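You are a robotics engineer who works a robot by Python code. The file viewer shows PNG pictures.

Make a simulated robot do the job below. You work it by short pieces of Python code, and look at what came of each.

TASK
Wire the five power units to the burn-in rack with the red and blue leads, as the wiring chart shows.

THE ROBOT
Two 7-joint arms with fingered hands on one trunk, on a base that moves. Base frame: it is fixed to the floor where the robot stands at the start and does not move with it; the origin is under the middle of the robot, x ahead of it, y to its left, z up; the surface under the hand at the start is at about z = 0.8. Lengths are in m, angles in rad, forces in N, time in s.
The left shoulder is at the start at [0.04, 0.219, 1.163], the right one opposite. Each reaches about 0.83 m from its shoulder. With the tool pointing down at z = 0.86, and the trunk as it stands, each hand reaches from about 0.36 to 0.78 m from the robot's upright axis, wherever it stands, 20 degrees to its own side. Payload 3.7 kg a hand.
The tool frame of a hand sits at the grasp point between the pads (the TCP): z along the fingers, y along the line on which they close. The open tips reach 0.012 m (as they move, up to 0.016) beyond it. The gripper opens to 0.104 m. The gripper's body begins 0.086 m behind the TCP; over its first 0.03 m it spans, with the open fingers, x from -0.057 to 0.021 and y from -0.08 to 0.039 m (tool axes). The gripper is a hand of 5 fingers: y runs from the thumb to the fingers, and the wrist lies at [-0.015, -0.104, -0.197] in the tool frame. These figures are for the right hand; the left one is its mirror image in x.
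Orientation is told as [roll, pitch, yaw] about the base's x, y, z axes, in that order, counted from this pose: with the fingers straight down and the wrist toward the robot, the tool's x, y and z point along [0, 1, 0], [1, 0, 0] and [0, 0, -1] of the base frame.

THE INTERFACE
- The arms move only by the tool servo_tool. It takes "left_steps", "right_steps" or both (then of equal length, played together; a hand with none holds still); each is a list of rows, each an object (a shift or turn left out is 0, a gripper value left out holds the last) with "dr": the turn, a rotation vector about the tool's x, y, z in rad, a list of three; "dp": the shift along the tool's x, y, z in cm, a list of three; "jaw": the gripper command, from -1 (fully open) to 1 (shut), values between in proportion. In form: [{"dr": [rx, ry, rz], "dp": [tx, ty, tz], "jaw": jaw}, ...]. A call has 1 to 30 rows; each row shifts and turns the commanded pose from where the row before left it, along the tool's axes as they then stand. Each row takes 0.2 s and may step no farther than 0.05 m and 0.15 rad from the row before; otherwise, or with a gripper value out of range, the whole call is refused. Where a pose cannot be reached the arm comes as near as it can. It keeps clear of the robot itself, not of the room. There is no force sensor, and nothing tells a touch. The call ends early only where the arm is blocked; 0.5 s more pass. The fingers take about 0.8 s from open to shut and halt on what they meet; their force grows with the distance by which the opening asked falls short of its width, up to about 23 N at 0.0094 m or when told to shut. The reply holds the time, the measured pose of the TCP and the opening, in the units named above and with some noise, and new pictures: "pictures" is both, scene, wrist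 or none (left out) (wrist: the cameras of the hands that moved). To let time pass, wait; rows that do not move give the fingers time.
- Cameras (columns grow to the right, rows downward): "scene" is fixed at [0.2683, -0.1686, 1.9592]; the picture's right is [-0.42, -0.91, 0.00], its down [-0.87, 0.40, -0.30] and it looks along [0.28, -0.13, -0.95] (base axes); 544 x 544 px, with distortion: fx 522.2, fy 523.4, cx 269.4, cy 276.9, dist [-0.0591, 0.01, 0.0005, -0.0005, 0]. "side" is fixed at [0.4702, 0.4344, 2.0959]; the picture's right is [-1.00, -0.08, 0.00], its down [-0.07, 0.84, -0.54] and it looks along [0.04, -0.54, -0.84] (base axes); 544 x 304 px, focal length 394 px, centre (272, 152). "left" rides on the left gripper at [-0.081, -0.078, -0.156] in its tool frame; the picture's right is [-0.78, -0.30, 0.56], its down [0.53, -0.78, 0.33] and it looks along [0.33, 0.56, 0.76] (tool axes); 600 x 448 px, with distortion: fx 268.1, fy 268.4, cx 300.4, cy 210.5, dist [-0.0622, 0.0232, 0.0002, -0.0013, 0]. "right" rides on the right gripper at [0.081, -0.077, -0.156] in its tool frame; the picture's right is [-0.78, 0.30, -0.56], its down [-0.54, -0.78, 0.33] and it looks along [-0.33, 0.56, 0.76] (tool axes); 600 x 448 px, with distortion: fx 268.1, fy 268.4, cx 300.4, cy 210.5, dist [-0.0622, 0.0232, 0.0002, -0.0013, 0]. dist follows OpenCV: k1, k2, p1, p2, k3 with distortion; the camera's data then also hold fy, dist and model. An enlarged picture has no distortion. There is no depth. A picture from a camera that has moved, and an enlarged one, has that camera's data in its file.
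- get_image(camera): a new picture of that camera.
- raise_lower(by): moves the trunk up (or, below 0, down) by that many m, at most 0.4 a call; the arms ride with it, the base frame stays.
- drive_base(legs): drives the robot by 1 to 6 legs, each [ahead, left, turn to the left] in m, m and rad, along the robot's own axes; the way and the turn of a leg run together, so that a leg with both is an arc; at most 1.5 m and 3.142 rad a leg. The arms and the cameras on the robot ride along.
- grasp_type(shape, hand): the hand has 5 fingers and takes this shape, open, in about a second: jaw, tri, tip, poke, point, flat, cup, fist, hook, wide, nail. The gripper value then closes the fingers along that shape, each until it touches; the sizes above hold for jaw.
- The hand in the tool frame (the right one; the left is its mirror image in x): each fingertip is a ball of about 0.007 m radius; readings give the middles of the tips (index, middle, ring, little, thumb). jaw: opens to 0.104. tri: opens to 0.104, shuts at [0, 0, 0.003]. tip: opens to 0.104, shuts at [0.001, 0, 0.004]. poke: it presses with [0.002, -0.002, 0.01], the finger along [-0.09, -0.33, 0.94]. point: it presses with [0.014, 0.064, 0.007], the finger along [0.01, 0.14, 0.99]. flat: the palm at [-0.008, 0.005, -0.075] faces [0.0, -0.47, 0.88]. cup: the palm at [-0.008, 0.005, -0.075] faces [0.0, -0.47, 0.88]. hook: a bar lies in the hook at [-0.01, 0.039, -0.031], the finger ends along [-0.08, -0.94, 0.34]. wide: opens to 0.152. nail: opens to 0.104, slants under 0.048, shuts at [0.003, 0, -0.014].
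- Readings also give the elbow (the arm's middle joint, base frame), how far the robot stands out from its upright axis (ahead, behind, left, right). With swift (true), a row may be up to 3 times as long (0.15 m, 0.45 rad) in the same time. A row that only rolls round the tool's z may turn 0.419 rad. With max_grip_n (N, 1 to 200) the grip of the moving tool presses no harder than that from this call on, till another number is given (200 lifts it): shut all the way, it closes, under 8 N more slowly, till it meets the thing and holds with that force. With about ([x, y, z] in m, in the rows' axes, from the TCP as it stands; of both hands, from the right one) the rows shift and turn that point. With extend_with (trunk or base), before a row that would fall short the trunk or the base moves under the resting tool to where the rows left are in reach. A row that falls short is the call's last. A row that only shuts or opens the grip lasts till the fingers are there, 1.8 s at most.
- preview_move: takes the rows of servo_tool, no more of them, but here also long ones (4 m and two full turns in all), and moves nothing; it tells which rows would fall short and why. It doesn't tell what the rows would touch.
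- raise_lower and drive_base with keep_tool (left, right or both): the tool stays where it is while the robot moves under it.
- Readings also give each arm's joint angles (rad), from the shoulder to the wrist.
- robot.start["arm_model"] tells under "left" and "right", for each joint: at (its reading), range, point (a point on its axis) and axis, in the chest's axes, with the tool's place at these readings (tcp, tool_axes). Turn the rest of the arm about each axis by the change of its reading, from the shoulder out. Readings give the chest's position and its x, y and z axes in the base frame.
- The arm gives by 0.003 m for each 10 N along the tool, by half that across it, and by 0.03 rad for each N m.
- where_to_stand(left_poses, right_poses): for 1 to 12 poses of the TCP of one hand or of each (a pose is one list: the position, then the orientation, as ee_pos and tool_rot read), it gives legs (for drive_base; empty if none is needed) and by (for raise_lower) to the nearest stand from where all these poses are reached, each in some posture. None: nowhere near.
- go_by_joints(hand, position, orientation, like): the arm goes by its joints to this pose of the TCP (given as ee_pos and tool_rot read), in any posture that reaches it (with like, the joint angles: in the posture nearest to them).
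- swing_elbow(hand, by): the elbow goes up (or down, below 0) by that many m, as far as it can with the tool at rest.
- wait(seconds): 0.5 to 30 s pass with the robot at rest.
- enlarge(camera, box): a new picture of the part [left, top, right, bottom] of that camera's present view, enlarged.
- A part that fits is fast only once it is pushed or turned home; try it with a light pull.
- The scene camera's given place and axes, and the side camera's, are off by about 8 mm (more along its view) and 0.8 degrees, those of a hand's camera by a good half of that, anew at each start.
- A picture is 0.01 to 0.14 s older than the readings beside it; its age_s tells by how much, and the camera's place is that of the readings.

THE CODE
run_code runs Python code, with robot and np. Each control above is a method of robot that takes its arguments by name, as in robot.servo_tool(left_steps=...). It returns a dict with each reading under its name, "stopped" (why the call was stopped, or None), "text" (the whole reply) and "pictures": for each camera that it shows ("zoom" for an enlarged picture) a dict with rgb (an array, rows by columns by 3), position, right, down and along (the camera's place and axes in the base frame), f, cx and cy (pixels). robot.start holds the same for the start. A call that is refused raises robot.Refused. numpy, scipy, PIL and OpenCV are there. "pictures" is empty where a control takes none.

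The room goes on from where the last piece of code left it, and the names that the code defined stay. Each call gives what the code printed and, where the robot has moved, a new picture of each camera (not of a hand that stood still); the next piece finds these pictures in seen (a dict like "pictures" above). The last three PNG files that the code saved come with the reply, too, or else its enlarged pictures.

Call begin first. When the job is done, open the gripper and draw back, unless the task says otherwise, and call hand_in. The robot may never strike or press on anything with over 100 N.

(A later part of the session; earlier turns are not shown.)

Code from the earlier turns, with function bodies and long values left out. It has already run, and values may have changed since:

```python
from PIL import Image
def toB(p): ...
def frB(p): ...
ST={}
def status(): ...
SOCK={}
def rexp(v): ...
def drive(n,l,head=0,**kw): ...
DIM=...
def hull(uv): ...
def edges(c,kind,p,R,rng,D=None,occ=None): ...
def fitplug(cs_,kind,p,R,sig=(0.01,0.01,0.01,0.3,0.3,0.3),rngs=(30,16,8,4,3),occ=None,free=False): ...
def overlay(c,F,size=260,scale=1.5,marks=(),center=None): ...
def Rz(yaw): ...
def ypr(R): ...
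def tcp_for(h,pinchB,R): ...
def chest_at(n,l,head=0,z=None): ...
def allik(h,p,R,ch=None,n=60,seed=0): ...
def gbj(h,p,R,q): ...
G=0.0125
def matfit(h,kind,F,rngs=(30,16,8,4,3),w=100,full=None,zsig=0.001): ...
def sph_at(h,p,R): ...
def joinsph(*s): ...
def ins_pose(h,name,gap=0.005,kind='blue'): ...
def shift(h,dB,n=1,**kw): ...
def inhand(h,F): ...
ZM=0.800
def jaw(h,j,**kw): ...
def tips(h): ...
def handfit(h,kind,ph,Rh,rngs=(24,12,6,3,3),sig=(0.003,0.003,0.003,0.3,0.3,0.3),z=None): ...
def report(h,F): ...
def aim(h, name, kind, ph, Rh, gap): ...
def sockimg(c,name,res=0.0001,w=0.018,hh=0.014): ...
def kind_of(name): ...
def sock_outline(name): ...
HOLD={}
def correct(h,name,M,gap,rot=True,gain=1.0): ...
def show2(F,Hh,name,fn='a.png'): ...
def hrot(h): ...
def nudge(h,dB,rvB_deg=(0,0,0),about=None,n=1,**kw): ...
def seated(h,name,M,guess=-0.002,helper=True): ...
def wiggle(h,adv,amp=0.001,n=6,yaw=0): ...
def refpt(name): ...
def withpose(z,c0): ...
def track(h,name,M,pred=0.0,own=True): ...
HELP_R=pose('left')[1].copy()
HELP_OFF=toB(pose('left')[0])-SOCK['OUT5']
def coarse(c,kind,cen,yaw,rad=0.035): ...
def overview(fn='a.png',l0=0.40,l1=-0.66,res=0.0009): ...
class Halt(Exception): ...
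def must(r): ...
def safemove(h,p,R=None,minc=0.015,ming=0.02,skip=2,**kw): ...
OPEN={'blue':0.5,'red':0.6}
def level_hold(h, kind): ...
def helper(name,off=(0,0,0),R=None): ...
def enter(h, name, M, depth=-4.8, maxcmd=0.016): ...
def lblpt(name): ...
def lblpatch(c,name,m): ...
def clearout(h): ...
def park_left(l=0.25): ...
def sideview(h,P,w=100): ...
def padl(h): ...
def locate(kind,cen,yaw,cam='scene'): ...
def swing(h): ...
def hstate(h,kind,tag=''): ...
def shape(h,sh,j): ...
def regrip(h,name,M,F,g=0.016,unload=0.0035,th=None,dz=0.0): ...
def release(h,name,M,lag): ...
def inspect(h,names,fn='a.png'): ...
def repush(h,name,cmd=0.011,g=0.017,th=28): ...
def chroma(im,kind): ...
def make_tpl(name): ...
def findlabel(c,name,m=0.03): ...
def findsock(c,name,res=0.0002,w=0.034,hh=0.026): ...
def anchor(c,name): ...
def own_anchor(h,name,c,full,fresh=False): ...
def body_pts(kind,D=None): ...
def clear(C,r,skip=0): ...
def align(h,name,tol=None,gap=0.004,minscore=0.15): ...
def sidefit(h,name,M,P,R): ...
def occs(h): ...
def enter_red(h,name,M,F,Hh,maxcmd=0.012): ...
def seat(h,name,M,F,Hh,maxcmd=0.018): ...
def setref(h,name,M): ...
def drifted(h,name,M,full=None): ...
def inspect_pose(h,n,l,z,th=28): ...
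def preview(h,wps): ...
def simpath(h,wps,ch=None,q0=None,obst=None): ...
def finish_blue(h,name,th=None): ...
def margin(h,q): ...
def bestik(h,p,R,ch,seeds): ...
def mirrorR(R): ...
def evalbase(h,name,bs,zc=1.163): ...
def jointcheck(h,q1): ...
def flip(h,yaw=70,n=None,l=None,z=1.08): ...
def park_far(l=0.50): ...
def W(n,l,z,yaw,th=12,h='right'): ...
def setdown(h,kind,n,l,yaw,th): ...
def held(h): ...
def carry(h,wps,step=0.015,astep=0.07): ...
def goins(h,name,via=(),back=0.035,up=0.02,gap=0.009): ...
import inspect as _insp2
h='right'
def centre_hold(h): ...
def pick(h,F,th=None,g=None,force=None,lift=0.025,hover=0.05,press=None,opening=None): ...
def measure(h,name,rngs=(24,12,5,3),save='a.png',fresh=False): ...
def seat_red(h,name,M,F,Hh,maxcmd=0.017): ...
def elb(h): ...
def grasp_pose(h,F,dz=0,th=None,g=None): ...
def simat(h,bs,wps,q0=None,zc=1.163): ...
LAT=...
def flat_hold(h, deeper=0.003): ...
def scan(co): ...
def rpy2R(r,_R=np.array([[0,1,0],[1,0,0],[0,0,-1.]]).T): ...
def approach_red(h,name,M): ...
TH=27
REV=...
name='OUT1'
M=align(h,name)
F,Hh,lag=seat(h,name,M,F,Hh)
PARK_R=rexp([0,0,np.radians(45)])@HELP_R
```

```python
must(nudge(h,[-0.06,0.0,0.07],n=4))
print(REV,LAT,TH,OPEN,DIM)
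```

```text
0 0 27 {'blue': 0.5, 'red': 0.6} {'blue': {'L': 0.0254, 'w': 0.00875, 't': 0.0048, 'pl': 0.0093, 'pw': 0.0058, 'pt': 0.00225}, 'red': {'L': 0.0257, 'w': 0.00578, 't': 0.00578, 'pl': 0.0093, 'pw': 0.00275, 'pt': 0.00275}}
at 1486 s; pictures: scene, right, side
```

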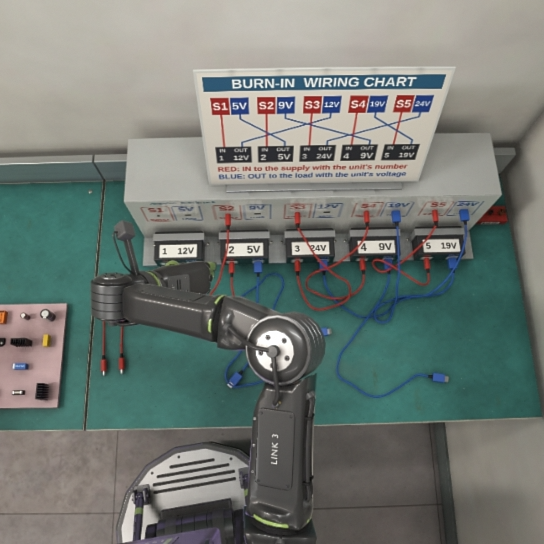

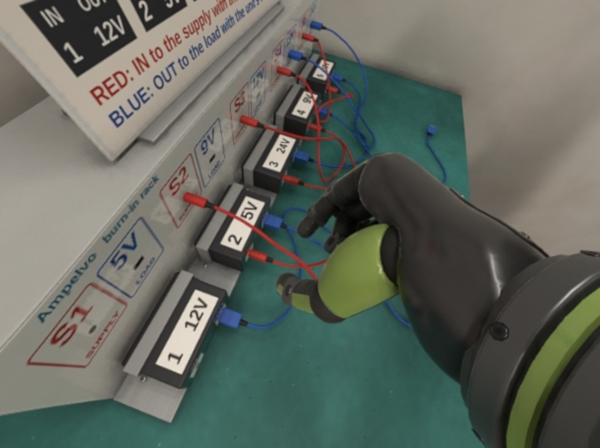

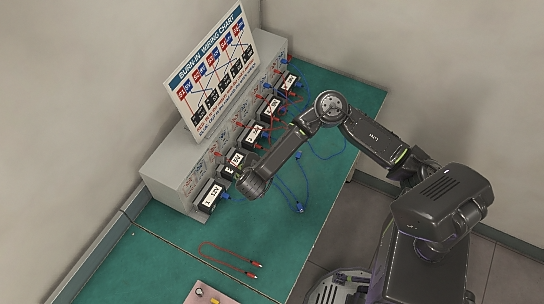

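```python
Fa=locate('red',[0.487,0.272],180); Fb=locate('red',[0.485,0.312],180)
overview(l0=0.50,l1=-0.30,res=0.0008)
wa=[W(0.55,0.2,0.95,0),W(0.487,0.272,0.86,0),W(0.487,0.272,0.808,0),W(0.49,0.25,0.825,35),W(0.53,0.19,0.825,75)]
for bs in [(0.061,0.16,8),(0.055,0.25,12),(0.05,0.35,12),(0.03,0.35,20)]:
    print(bs, 'IN1',evalbase('right','IN1',bs),'S1',evalbase('right','S1',bs)); simat('right',bs,wa)
```

```text
located [0.475  0.2712 0.8058] [-175.6   -0.     0. ] [56] [0.2]
located [0.472  0.3111 0.8058] [-175.7    0.    -0. ] [56] [0.18]
(0.061, 0.16, 8) IN1 (-1, 0.22) S1 (-1, -1)
    [0.55 0.2  0.95] (0.1701, 'table') err 0.0 margin 0.09 [ 1.76 -0.04 -1.91  1.32 -1.55  1.91 -0.08] elb [0.44 0.03 1.22]
    [0.49 0.27 0.86] (0.0775, 'foam') err 0.0 margin 0.1 [ 1.57 -0.3  -1.97  1.17 -1.58  1.86  0.08] elb [0.41 0.1  1.16]
    [0.49 0.27 0.81] (0.0281, 'table') err 0.0 margin 0.07 [ 1.46 -0.33 -2.04  1.07 -1.64  1.79  0.07] elb [0.4  0.11 1.12]
    [0.49 0.25 0.83] (0.031, 'table') err 0.0 margin 0.25 [ 1.63 -0.15 -2.12  1.59 -1.88  1.59 -0.17] elb [0.43 0.06 1.17]
    [0.53 0.19 0.83] (0.0451, 'table') err 0.0 margin 0.23 [ 1.79  0.19 -2.33  1.93 -2.35  1.13 -0.57] elb [ 0.44 -0.05  1.22]
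(0.055, 0.25, 12) IN1 (0.41, 0.28) S1 (-1, -1)
    [0.55 0.2  0.95] (0.1701, 'table') err 0.0002 margin 0.13 [ 1.82  0.32 -1.96  1.68 -1.58  1.88 -0.01] elb [0.45 0.03 1.23]
    [0.49 0.27 0.86] (0.0775, 'foam') err 0.0 margin 0.19 [ 1.62  0.07 -2.    1.6  -1.6   1.82  0.23] elb [0.45 0.11 1.17]
    [0.49 0.27 0.81] (0.0281, 'table') err 0.0 margin 0.26 [ 1.53  0.03 -2.06  1.53 -1.67  1.75  0.23] elb [0.45 0.12 1.14]
    [0.49 0.25 0.83] (0.031, 'table') err 0.0 margin 0.3 [ 1.67  0.18 -2.19  1.92 -1.99  1.59 -0.06] elb [0.46 0.07 1.19]
    [0.53 0.19 0.83] (0.0451, 'table') err 0.0 margin 0.08 [ 1.85  0.53 -2.49  2.13 -2.55  1.09 -0.56] elb [ 0.44 -0.04  1.23]
(0.05, 0.35, 12) IN1 (0.36, 0.33) S1 (0.33, 0.16)
    [0.55 0.2  0.95] (0.1701, 'table') err 0.0 margin 0.18 [ 1.89  0.61 -2.05  1.88 -1.68  1.83 -0.1 ] elb [0.42 0.04 1.24]
    [0.49 0.27 0.86] (0.0775, 'foam') err 0.0 margin 0.23 [ 1.67  0.36 -2.06  1.89 -1.7   1.78  0.23] elb [0.45 0.12 1.19]
    [0.49 0.27 0.81] (0.0281, 'table') err 0.0 margin 0.3 [ 1.57  0.33 -2.12  1.81 -1.78  1.71  0.25] elb [0.45 0.13 1.15]
    [0.49 0.25 0.83] (0.031, 'table') err 0.0 margin 0.19 [ 1.72  0.48 -2.3   2.14 -2.17  1.55 -0.09] elb [0.44 0.08 1.19]
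    [0.53 0.19 0.83] (0.0451, 'table') err 0.0002 margin 0.05 [ 1.86  0.96 -2.51  2.19 -2.7   1.   -0.85] elb [ 0.37 -0.06  1.2 ]
(0.03, 0.35, 20) IN1 (0.34, -1) S1 (0.37, -1)
    [0.55 0.2  0.95] (0.1701, 'table') err 0.0001 margin 0.15 [ 1.92  0.8  -2.09  1.93 -1.71  1.85 -0.1 ] elb [0.43 0.03 1.24]
    [0.49 0.27 0.86] (0.0775, 'foam') err 0.0 margin 0.23 [ 1.69  0.54 -2.1   1.95 -1.71  1.77  0.26] elb [0.46 0.12 1.19]
    [0.49 0.27 0.81] (0.0281, 'table') err 0.0 margin 0.31 [ 1.58  0.5  -2.14  1.87 -1.79  1.7   0.27] elb [0.46 0.13 1.16]
    [0.49 0.25 0.83] (0.031, 'table') err 0.0 margin 0.16 [ 1.73  0.67 -2.34  2.19 -2.21  1.56 -0.08] elb [0.45 0.07 1.19]
    [0.53 0.19 0.83] (0.0451, 'table') err 0.0001 margin 0.05 [ 1.87  1.21 -2.52  2.22 -2.72  1.03 -0.95] elb [ 0.36 -0.07  1.19]
at 1486 s; pictures: a.png
```

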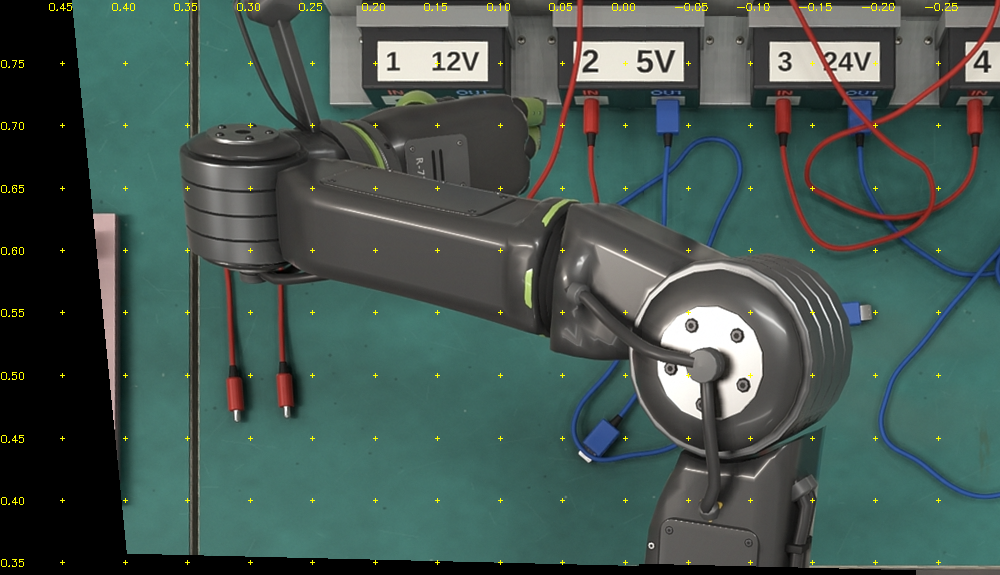

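```python
safemove(h,*W(0.56,0.10,0.97,0))
r=drive(0.052,0.25,12); print(r['stopped']); status()
TH=12; REV=180; LAT=0
shape(h,'tip',0.66)
safemove(h,*grasp_pose(h,Fa,0.05,12))
F=matfit(h,'red',Fa,rngs=(40,20,8,4,3)); print(toB(F['p']),ypr(F['R']),F['n'],F['med'])
Image.fromarray(overlay(F['cams'][0],F,400,1.2)).save('a.png'); print(G)
```

```text
None
left B [0.4733 0.7809 1.0794] z [ 0.46 -0.87  0.18] x [-0.87 -0.49 -0.12] gap 0.0075 tip elb [0.104 0.781 1.128] q [ 1.24  1.21 -1.08  0.91  2.48 -1.58  1.51]
right B [0.5515 0.2241 0.9734] z [ 0.21  0.02 -0.98] x [0.98 0.07 0.21] gap 0.0323 tip elb [0.435 0.049 1.271] q [ 1.95  0.23 -2.06  1.64 -1.48  1.78 -0.08]
base B [0.0484 0.2507] head 12.1 chest z 1.1619 t 1489.0
mat fit [0.4748 0.2708 0.8065] [-175.6    0.2   -0. ] [79] [0.1]
[0.4748 0.2708 0.8065] [-175.6    0.2   -0. ] [79] [0.1]
0.0125
at 1492 s; pictures: scene, right, left, side, a.png
```

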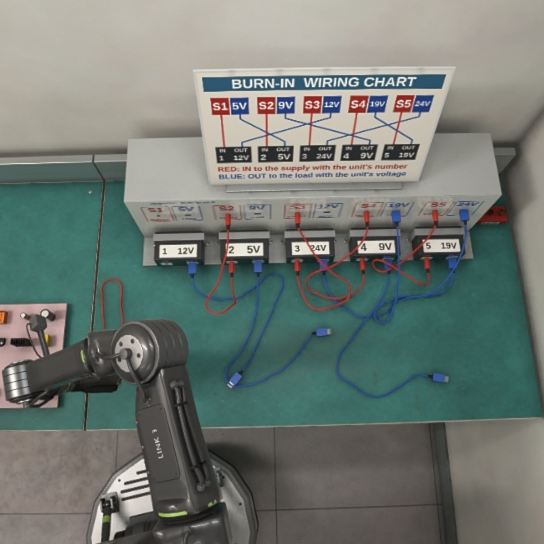

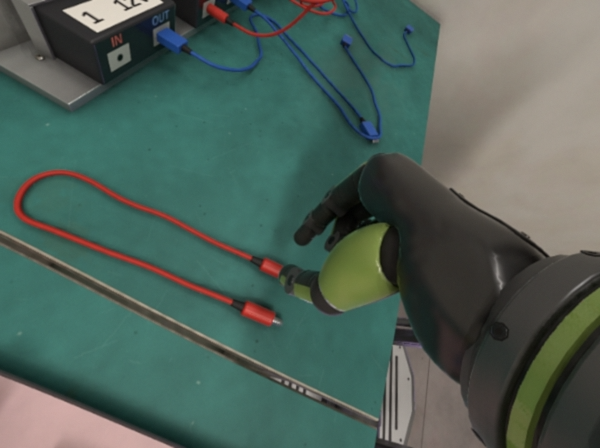

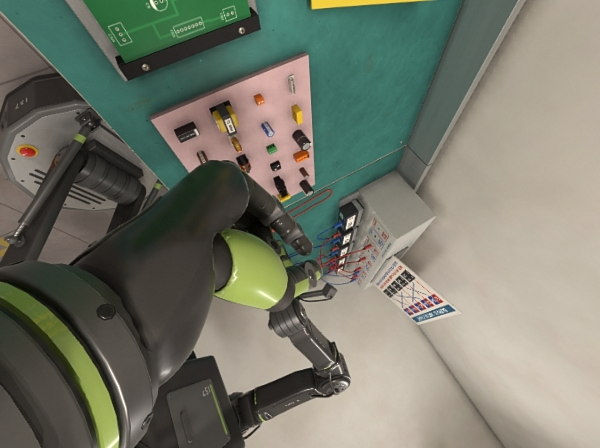

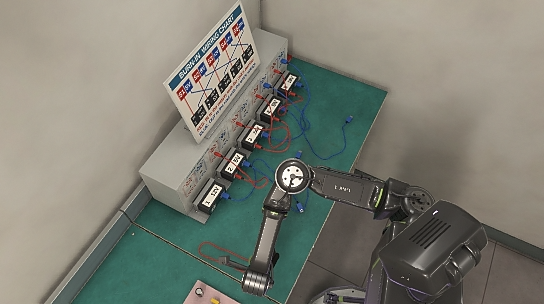

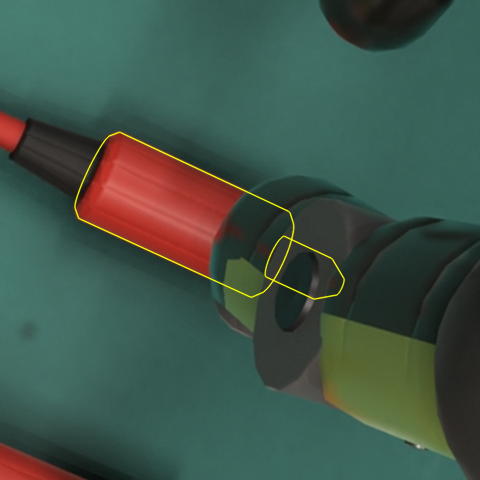

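```python
H=pick(h,F,th=12,force=4,opening=0.66,lift=0.016)
print(tips(h))
```

```text
mat fit [0.4752 0.2709 0.8073] [-175.4    0.4    0. ] [112] [0.26]
mat fit [0.4754 0.2698 0.8066] [-175.7    0.2   -0. ] [119] [0.35]
pad-shoulder in plug axes [-13.1   2.1   1.8] pad z 0.8085
plug [0.4762 0.2674 0.8199] ypr [-172.5    0.4    0.1] n [61] [0.4] idx in plug [-13.5   9.7  -0.2] thumb [-13.9 -12.4   2. ] gap 0.0045
gap 0.0045 idx [0.0009 0.0099 0.0053] th [ 0.0005 -0.0122  0.0031]
at 1497 s; pictures: scene, right, side, a.png
```

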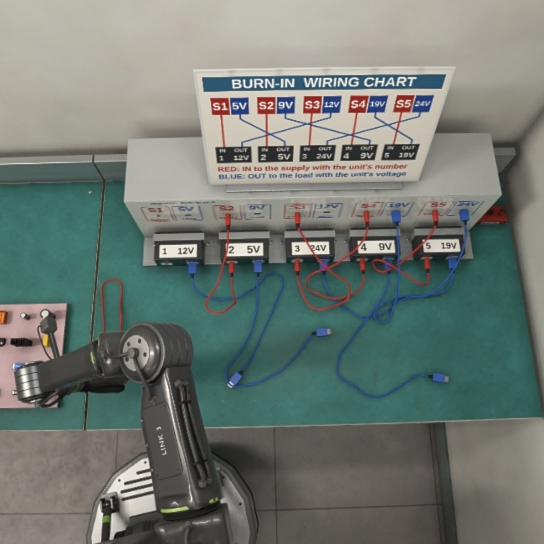

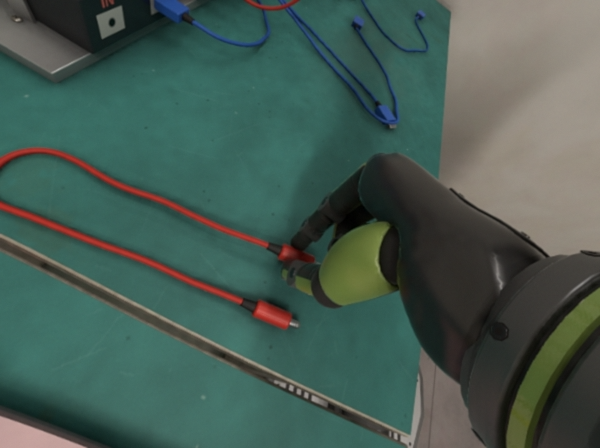

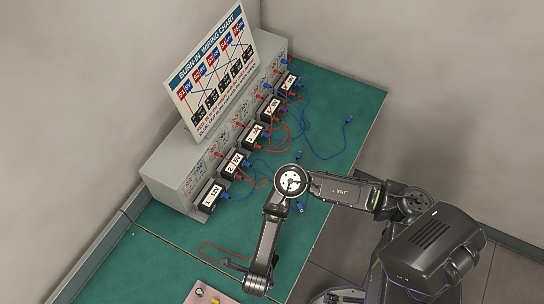

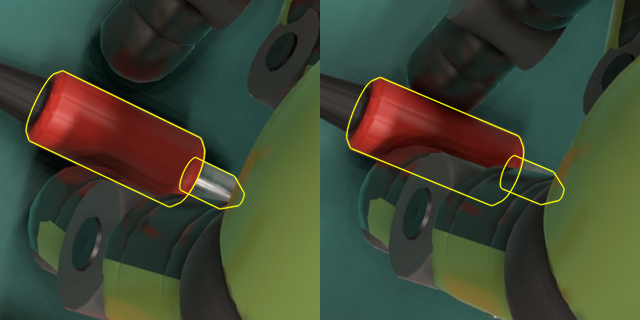

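```python
wp=[W(0.49,0.25,ZM+0.022,20),W(0.515,0.21,ZM+0.022,48),W(0.555,0.165,ZM+0.022,72)]
simpath(h,wp)
carry(h,wp[:2])
setdown(h,'red',0.555,0.165,72,12)
REV=0
status()
```

```text
[0.49 0.25 0.83] (0.0419, 'table') 0.32 0.0 [ 1.69  0.11 -2.19  1.8  -1.79  1.6   0.08]
    [0.51 0.21 0.83] (0.0421, 'table') 0.34 0.0 [ 1.8   0.31 -2.37  2.04 -2.17  1.37 -0.21]
    [0.55 0.16 0.83] (0.0421, 'table') 0.41 0.0 [ 1.88  0.6  -2.51  2.07 -2.53  1.03 -0.61]
left B [0.4722 0.7786 1.0796] z [ 0.46 -0.87  0.18] x [-0.87 -0.49 -0.12] gap 0.0075 tip elb [0.104 0.784 1.132] q [ 1.29  1.22 -1.15  0.9   2.51 -1.58  1.51]
right B [0.5544 0.1618 0.8723] z [ 0.06  0.2  -0.98] x [0.3  0.93 0.21] gap 0.0219 tip elb [ 0.41  -0.118  1.2  ] q [ 1.8   0.79 -2.19  2.14 -2.42  1.21 -0.92]
base B [0.0484 0.2507] head 12.1 chest z 1.1575 t 1507.4
at 1507 s; pictures: scene, right, side
```

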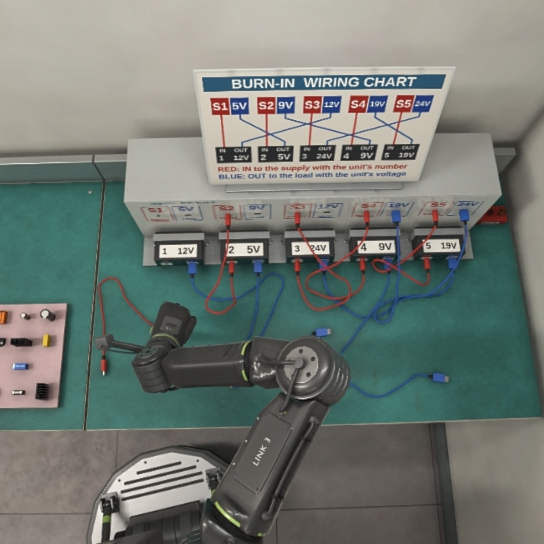

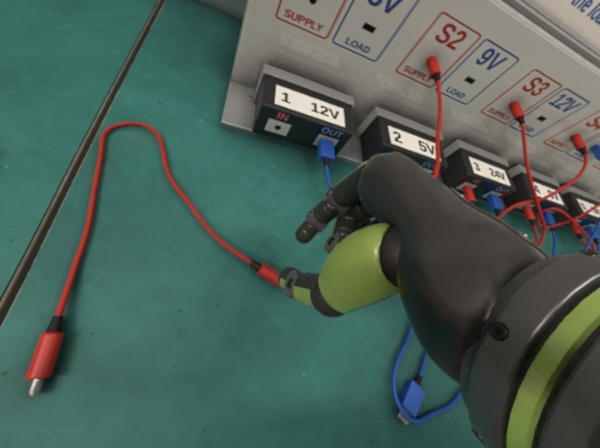

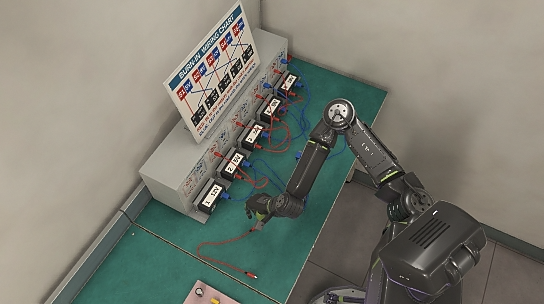

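```python
Fa=locate('red',[0.555,0.165],-108,cam='right')
TH=20
wp=[W(0.55,0.17,0.94,40,15),W(0.55,0.17,0.94,-10,20),W(0.55,0.17,0.94,-60,20),W(0.555,0.165,0.90,-108,20),W(0.555,0.165,0.808,-108,20),W(0.57,0.17,0.84,-70,20),W(0.61,0.175,0.84,-30,20),W(0.66,0.175,0.835,0,20)]
simpath(h,wp)
```

```text
located [0.5489 0.1564 0.8057] [-115.    -0.3   -0. ] [62] [0.24]
    [0.55 0.17 0.94] (0.1031, 'table') 0.41 0.0 [ 1.86  0.64 -2.01  2.11 -2.05  1.64 -0.48]
    [0.55 0.17 0.94] (0.1584, 'table') 0.39 0.0001 [ 1.76  0.39 -1.92  1.73 -1.66  1.96  0.22]
    [0.55 0.17 0.94] (0.1583, 'units') 0.41 0.0002 [ 1.77  0.23 -2.06  1.2  -1.12  1.96  0.67]
    [0.56 0.17 0.9 ] (0.0759, 'rack') 0.45 0.0 [ 1.62  0.28 -2.03  0.84 -0.83  1.88  1.14]
    [0.56 0.17 0.81] (0.0264, 'table') 0.46 0.0 [ 1.43  0.18 -2.07  0.63 -0.88  1.8   1.01]
    [0.57 0.17 0.84] (0.0317, 'table') 0.45 0.0 [ 1.55  0.11 -2.16  0.85 -1.11  1.85  0.62]
    [0.61 0.18 0.84] (0.0584, 'table') 0.43 0.0 [ 1.65  0.11 -2.25  1.1  -1.42  1.69  0.19]
    [0.66 0.18 0.84] (0.045, 'units') 0.43 0.0 [ 1.7   0.17 -2.33  1.25 -1.69  1.45 -0.14]
at 1507 s; pictures: 3820_zoom.png
```

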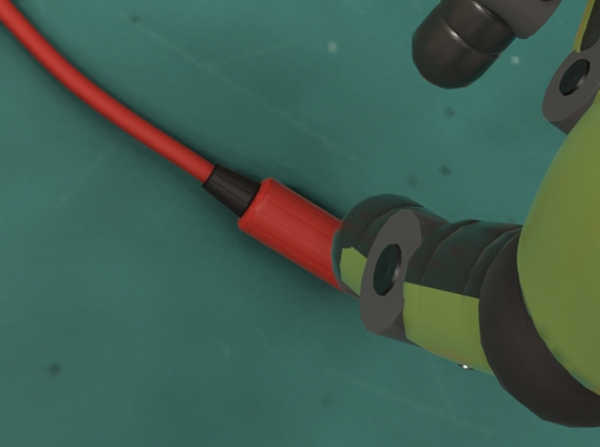

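```python
for w in wp[:3]: safemove(h,*w)
shape(h,'nail',0.62)
safemove(h,*grasp_pose(h,Fa,0.06,20,0.014))
F=matfit(h,'red',Fa,rngs=(40,20,8,4,3))
H=pick(h,F,th=20,force=5,press=0.0018,g=0.014,opening=0.62)
ft=np.array(ST[h+'_fingertips']); print(np.linalg.norm(ft[0]-ft[4]))
```

```text
mat fit [0.5475 0.1514 0.8066] [-115.     0.4    0. ] [91] [0.1]
mat fit [0.5472 0.1519 0.8073] [-115.    -0.2   -0. ] [114] [0.2]
mat fit [0.5465 0.1507 0.8069] [-115.    -0.4   -0. ] [118] [0.21]
pad-shoulder in plug axes [-13.6  -1.3   0.1] pad z 0.8081
plug [0.5476 0.1488 0.8298] ypr [-115.9   -1.     0.1] n [77] [0.47] idx in plug [-16.1 -11.4   0.7] thumb [-17.2  11.6   1.2] gap 0.0078
0.02301847084408519
at 1524 s; pictures: scene, right, side, a.png
```

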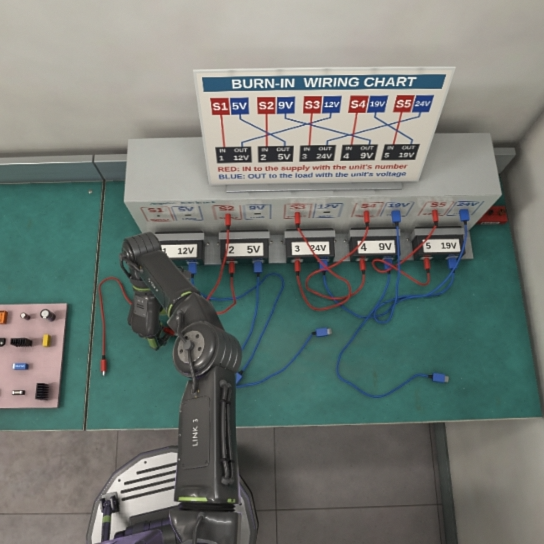

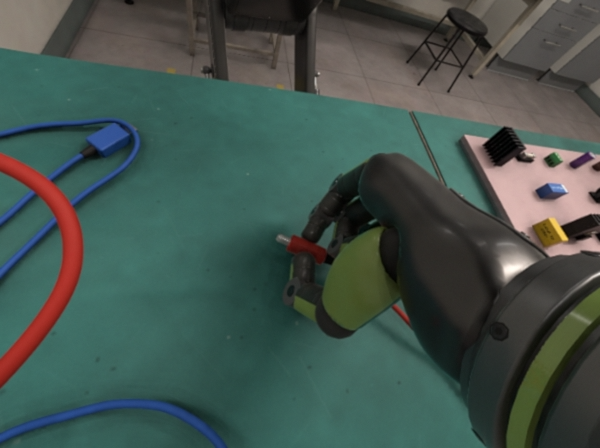

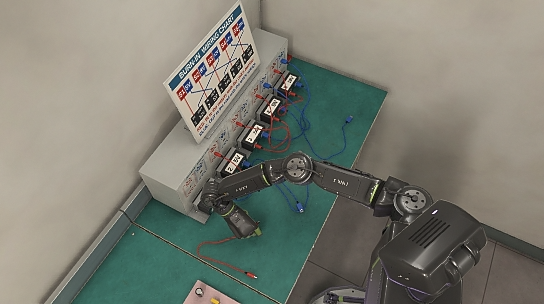

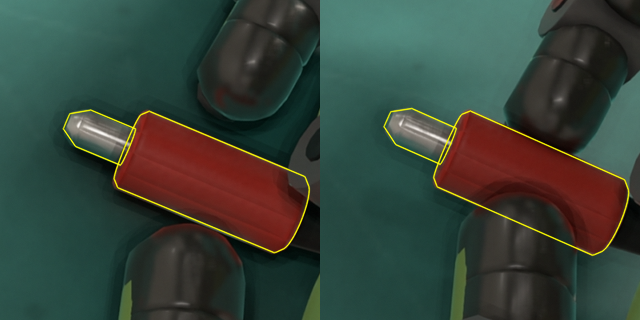

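```python
name='IN1'
carry(h,[W(0.555,0.16,0.833,-80,20),W(0.575,0.165,0.835,-45,20),W(0.615,0.172,0.836,-5,20)])
H=handfit(h,'red',*HOLD[h],rngs=(24,12,6,3),sig=(0.002,0.002,0.0007,0.02,0.03,0.15)); report(h,H); HOLD[h]=inhand(h,H)
Image.fromarray(overlay(H['cams'][0],H,440,1.0)).save('a.png')
ft=np.array(ST[h+'_fingertips']); print(np.linalg.norm(ft[0]-ft[4]))
for off in ([0,0,0.025],[0,-0.01,0.03],[0,0,0.035]):
    simpath('left',[(frB(SOCK[name]+HELP_OFF+off),HELP_R)])
```

```text
plug [0.6298 0.1718 0.8358] ypr [-9.6 -2.6  0.3] n [76] [0.62] idx in plug [-13.2 -10.    0.7] thumb [-16.3  12.    1. ] gap 0.007
0.02224050359142077
    [0.55 0.39 0.94] (0.0227, 'foam') 0.06 0.0 [ 1.25  0.35 -1.39  0.72  2.41 -1.59  1.22]
    [0.55 0.38 0.94] (0.0277, 'foam') 0.05 0.0 [ 1.25  0.35 -1.39  0.76  2.41 -1.57  1.25]
    [0.55 0.39 0.95] (0.0327, 'foam') 0.06 0.0 [ 1.26  0.36 -1.38  0.75  2.41 -1.59  1.25]
at 1531 s; pictures: scene, right, side, a.png
```

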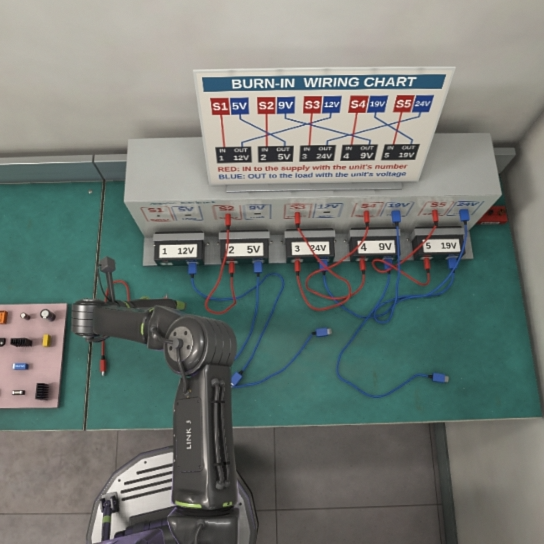

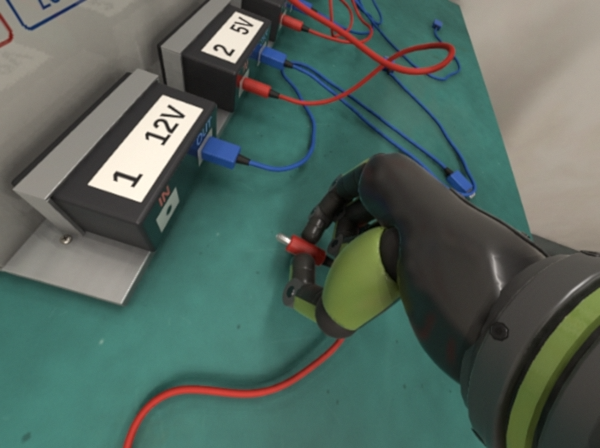

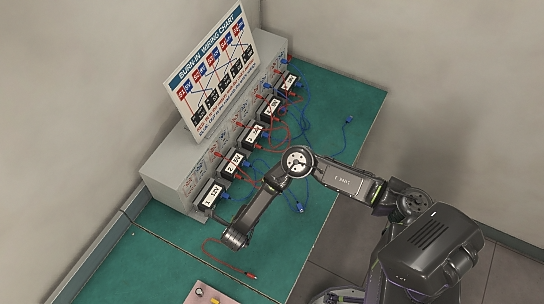

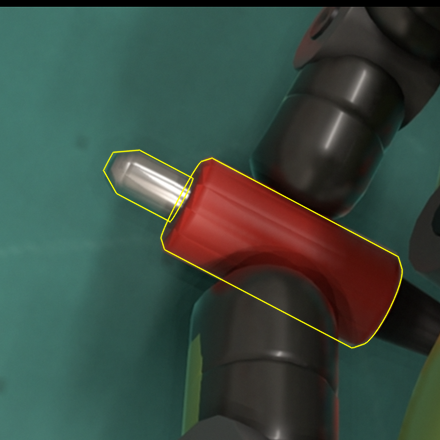

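```python
flat_hold(h)
goins(h,name,back=0.03,up=0.008)
helper(name,off=[0,0,0.028])
M=align(h,name)
```

```text
anchor score 0.78 [ 0.3  1.4 -0.6]
plug [0.6918 0.1776 0.8279] ypr [ 1.5 -2.9 -0.2] n [66] [0.29] idx in plug [-10.9  -9.6   3.7] thumb [-13.4  12.5   4.1] gap 0.007
IN1  tip [-9.31  1.96 -0.79] ypr [-0.9 -2.6  0. ] n [49, 31] [1.08, 0.64] shifts [ 0.9  1.5 -0.7] [-0.6  1.1 -2.5] [0.49, 0.32] ph [14.2  0.7 -6.9]
IN1  tip [-5.4  -0.71 -0.32] ypr [-1.9 -3.4  0.1] n [50, 37] [0.99, 0.35] shifts [ 0.5  1.6 -0.8] [-0.4  1.2 -2.5] [0.5, 0.26] ph [14.5  1.  -6.4]
IN1  tip [-3.78  0.73  0.16] ypr [-1.7 -3.8  0.1] n [54, 38] [1.05, 0.34] shifts [-0.6  1.  -0.8] [-0.5  1.2 -2.5] [0.5, 0.24] ph [15.8  0.5 -6.7]
IN1  tip [-4.24  1.83  0.11] ypr [ 1.  -4.3 -0.1] n [58, 31] [0.77, 0.27] shifts [-0.6  1.  -0.8] [-0.5  1.2 -2.5] [0.5, 0.26] ph [15.5 -0.2 -6.7]
IN1  tip [-4.43  0.52 -0.38] ypr [ 1.1 -4.5 -0.1] n [56, 32] [0.71, 0.24] shifts [-0.4  1.2 -0.8] [-0.4  1.2 -2.5] [0.5, 0.25] ph [16.2  0.3 -6.5]
at 1540 s; pictures: scene, right, left, side, a.png
```

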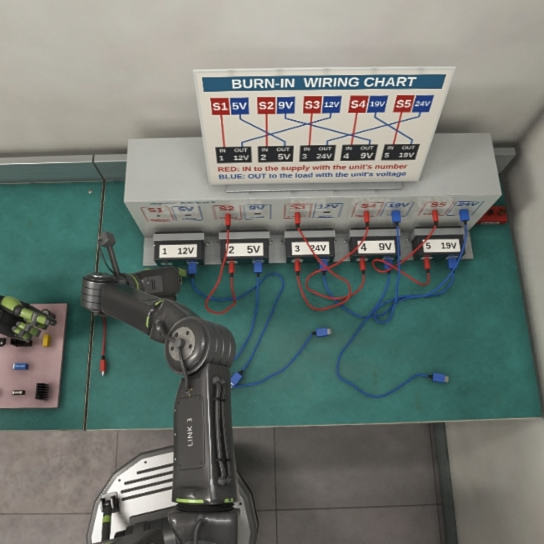

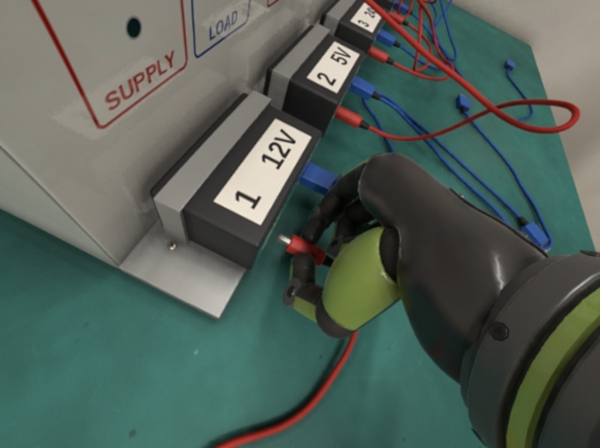

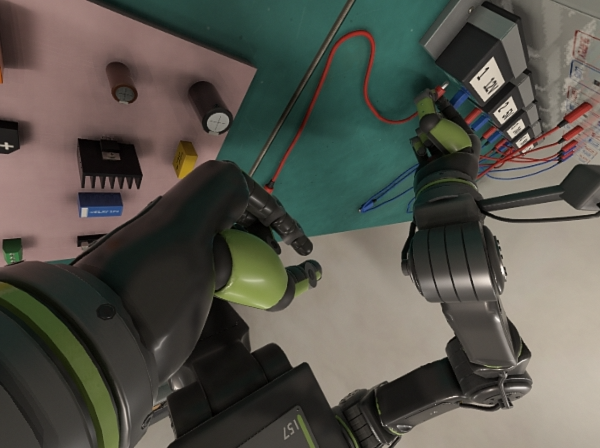

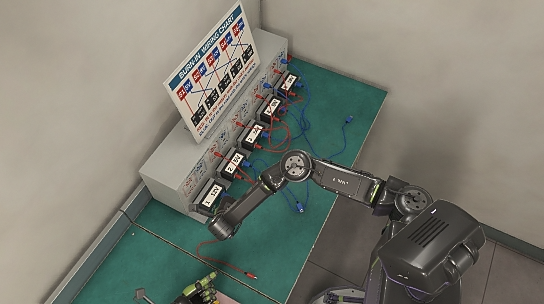

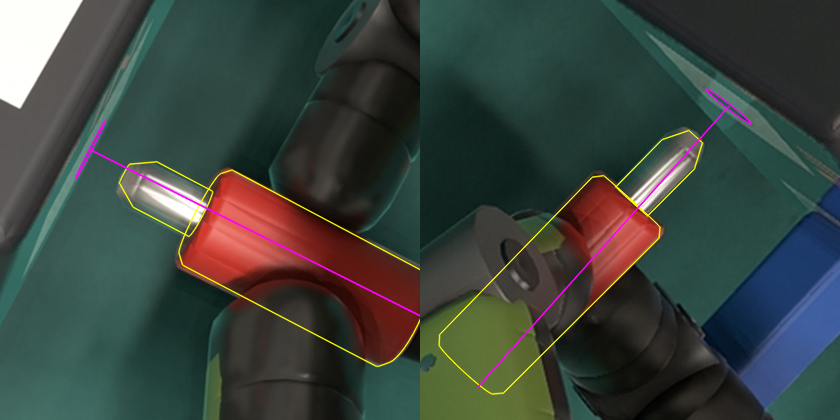

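```python
F,Hh=track(h,name,M)
F,Hh=enter_red(h,name,M,F,Hh)
```

```text
sh [-13.7   0.3  -1.1] pitch -4.4 [32] drift [-0. -0.  0.] | own yaw 1.5 pad-sh [-15.2  -1.    2.8] [57] | tcp [685.4 174.1 815.5] gap 0.0066
  sh [-8.1  0.2 -0.1] pitch -3.5 [43] drift [-0.2  0.   0.2] | own yaw 2.6 pad-sh [-13.2  -0.7   3.1] [60] | tcp [691.7 172.7 816.3] gap 0.0066
  sh [-7.9  0.2  0. ] pitch -3.1 [40] drift [-0.1  0.   0.1] | own yaw 3.5 pad-sh [-13.   -0.5   2.9] [61] | tcp [692.  172.8 816.3] gap 0.0063
  sh [-7.1  0.2 -0.1] pitch -3.7 [36] drift [-0.3  0.2  0.1] | own yaw 2.9 pad-sh [-11.1  -0.4   3.3] [63] | tcp [694.7 174.5 816.3] gap 0.006
  sh [-6.2  0.2 -0.3] pitch -3.8 [34] drift [-0.6  0.1  0.5] | own yaw 2.0 pad-sh [-11.9   1.5   3.1] [60] | tcp [695.2 174.8 817.1] gap 0.0061
  sh [-5.2  0.2 -0.5] pitch -5.0 [35] drift [-0.7  0.2  0.6] | own yaw 1.0 pad-sh [-11.2  -0.2   3.5] [60] | tcp [696.3 173.9 815.5] gap 0.0061
  sh [-4.5  0.2 -0.3] pitch -4.2 [34] drift [-0.7  0.2  0.5] | own yaw 1.2 pad-sh [-10.2  -0.3   3.8] [62] | tcp [697.5 174.5 816.3] gap 0.0061
at 1543 s; pictures: scene, right, side, a.png
```

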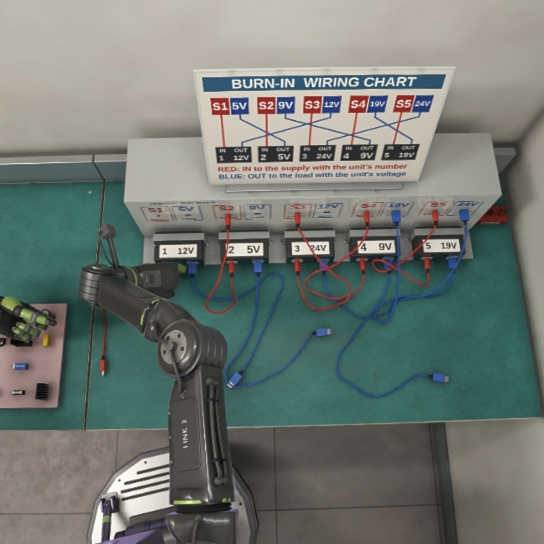

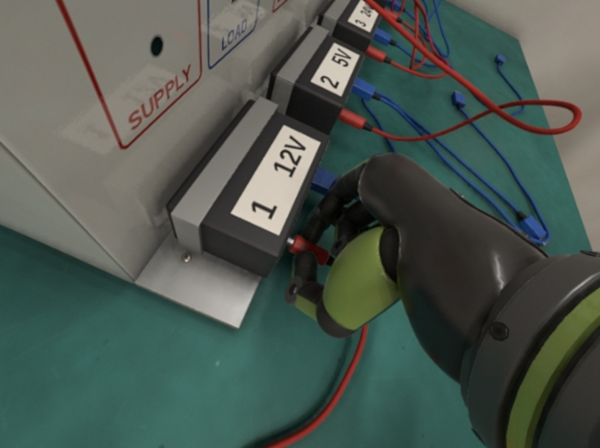

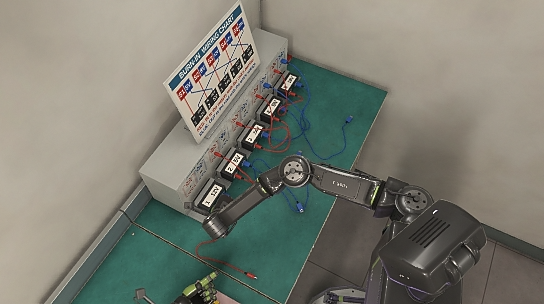

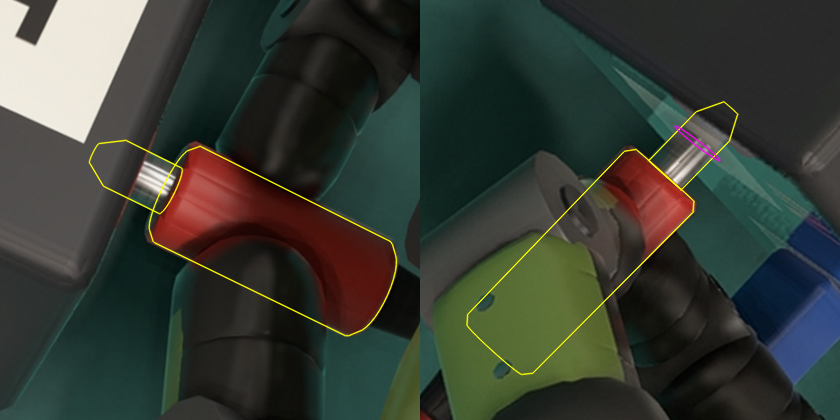

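```python
print(toB(M['d0']))
F,Hh=regrip(h,name,M,F,g=0.0165,unload=0.003,th=19,dz=0.0046+toB(M['d0'])[2])
print(tips(h))
if ST[h+'_finger_gap']>0.004: F,Hh,lag=seat_red(h,name,M,F,Hh)
```

```text
[-0.0004  0.0012 -0.0008]
  sh [-4.4  0.1 -0.2] pitch -4.7 [49] drift [-0.  -0.   0.1] | own yaw -0.4 pad-sh [-15.4   0.9   4.5] [102] | tcp [692.8 175.1 817.8] gap 0.0236
  sh [-4.6  0.1 -0.3] pitch -3.8 [49] drift [ 0.1  0.  -0.2] | own yaw -0.9 pad-sh [-16.3   0.8   4.3] [52] | tcp [692.6 174.1 816.6] gap 0.0064
gap 0.0064 idx [ 0.0045  0.0086 -0.0138] th [ 0.0021 -0.0122 -0.0161]
  sh [-4.4  0.  -0.4] pitch -4.9 [47] drift [-0.5  0.2  0.3] | own yaw -0.9 pad-sh [-15.4   0.5   4.4] [51] | tcp [693.3 173.9 816.9] gap 0.0047
  sh [-4.3 -0.1 -0.4] pitch -4.9 [40] drift [-0.9  0.3  0.6] | own yaw -0.2 pad-sh [-13.8   1.    4.3] [55] | tcp [694.8 175.  817.4] gap 0.0045
  sh [-1.8  0.  -0.3] pitch -4.7 [42] drift [-0.7  0.2  0.5] | own yaw -0.9 pad-sh [-13.    1.4   4.3] [56] | tcp [697.1 174.6 816.7] gap 0.0045
  sh [ 1.6  0.1 -0.2] pitch -3.4 [36] drift [-0.9  0.2  0.8] | own yaw -0.8 pad-sh [-12.9   0.5   4.3] [55] | tcp [700.1 174.2 816. ] gap 0.0047
  sh [1.6 0.  0. ] pitch -2.9 [34] drift [-1.3  0.4  0.9] | own yaw 0.2 pad-sh [-11.8   1.6   4.3] [55] | tcp [700.5 174.2 816.5] gap 0.0047
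cmd 0.013 lag 8.4 gap 0.0047 idx [ 0.0044  0.0085 -0.0143] th [ 0.0012 -0.0117 -0.0157]
at 1550 s; pictures: scene, right, side, b.png
```

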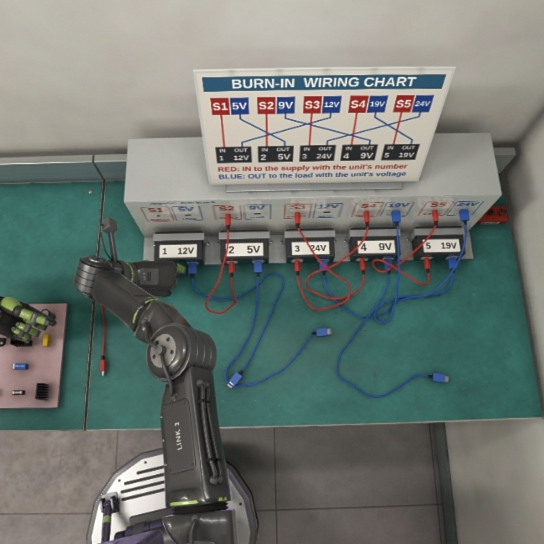

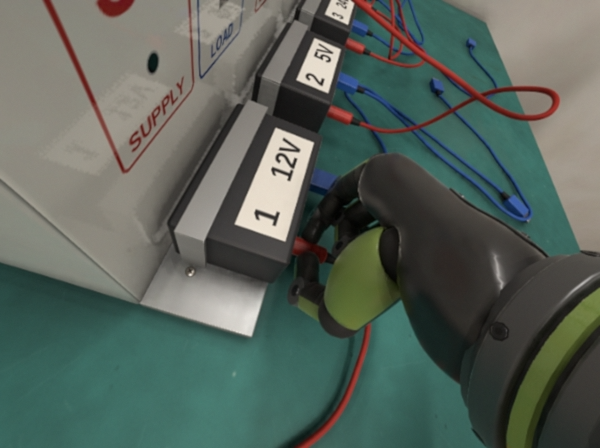

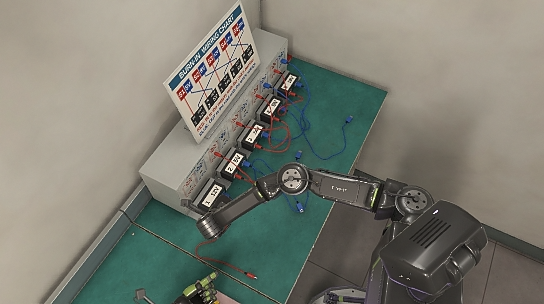

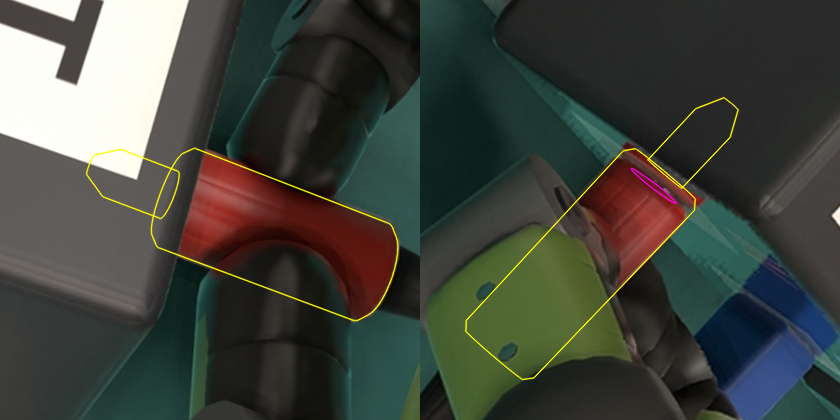

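```python
release(h,name,M,lag)
clearout(h)
must(nudge('left',[-0.02,0.05,0.10],n=4))
safemove('left',frB([0.48,0.76,1.08]),PARK_R,skip=0)
inspect_pose(h,0.70,0.24,1.12)
inspect(h,['IN1','OUT1'])
status()
```

```text
camera at [0.6984 0.2451 1.1195]
left B [0.4762 0.7602 1.0802] z [ 0.42 -0.89  0.18] x [-0.89 -0.44 -0.12] gap 0.0075 tip elb [0.112 0.78  1.136] q [ 1.3   1.21 -1.19  0.94  2.53 -1.57  1.49]
right B [0.6999 0.1632 0.9445] z [ 0.47 -0.   -0.88] x [ 0.88 -0.    0.47] gap 0.0252 nail elb [0.453 0.024 1.208] q [ 1.74  0.32 -2.04  1.3  -1.94  1.68 -0.21]
base B [0.0484 0.2507] head 12.1 chest z 1.1622 t 1559.3
at 1559 s; pictures: scene, right, left, side, a.png
```

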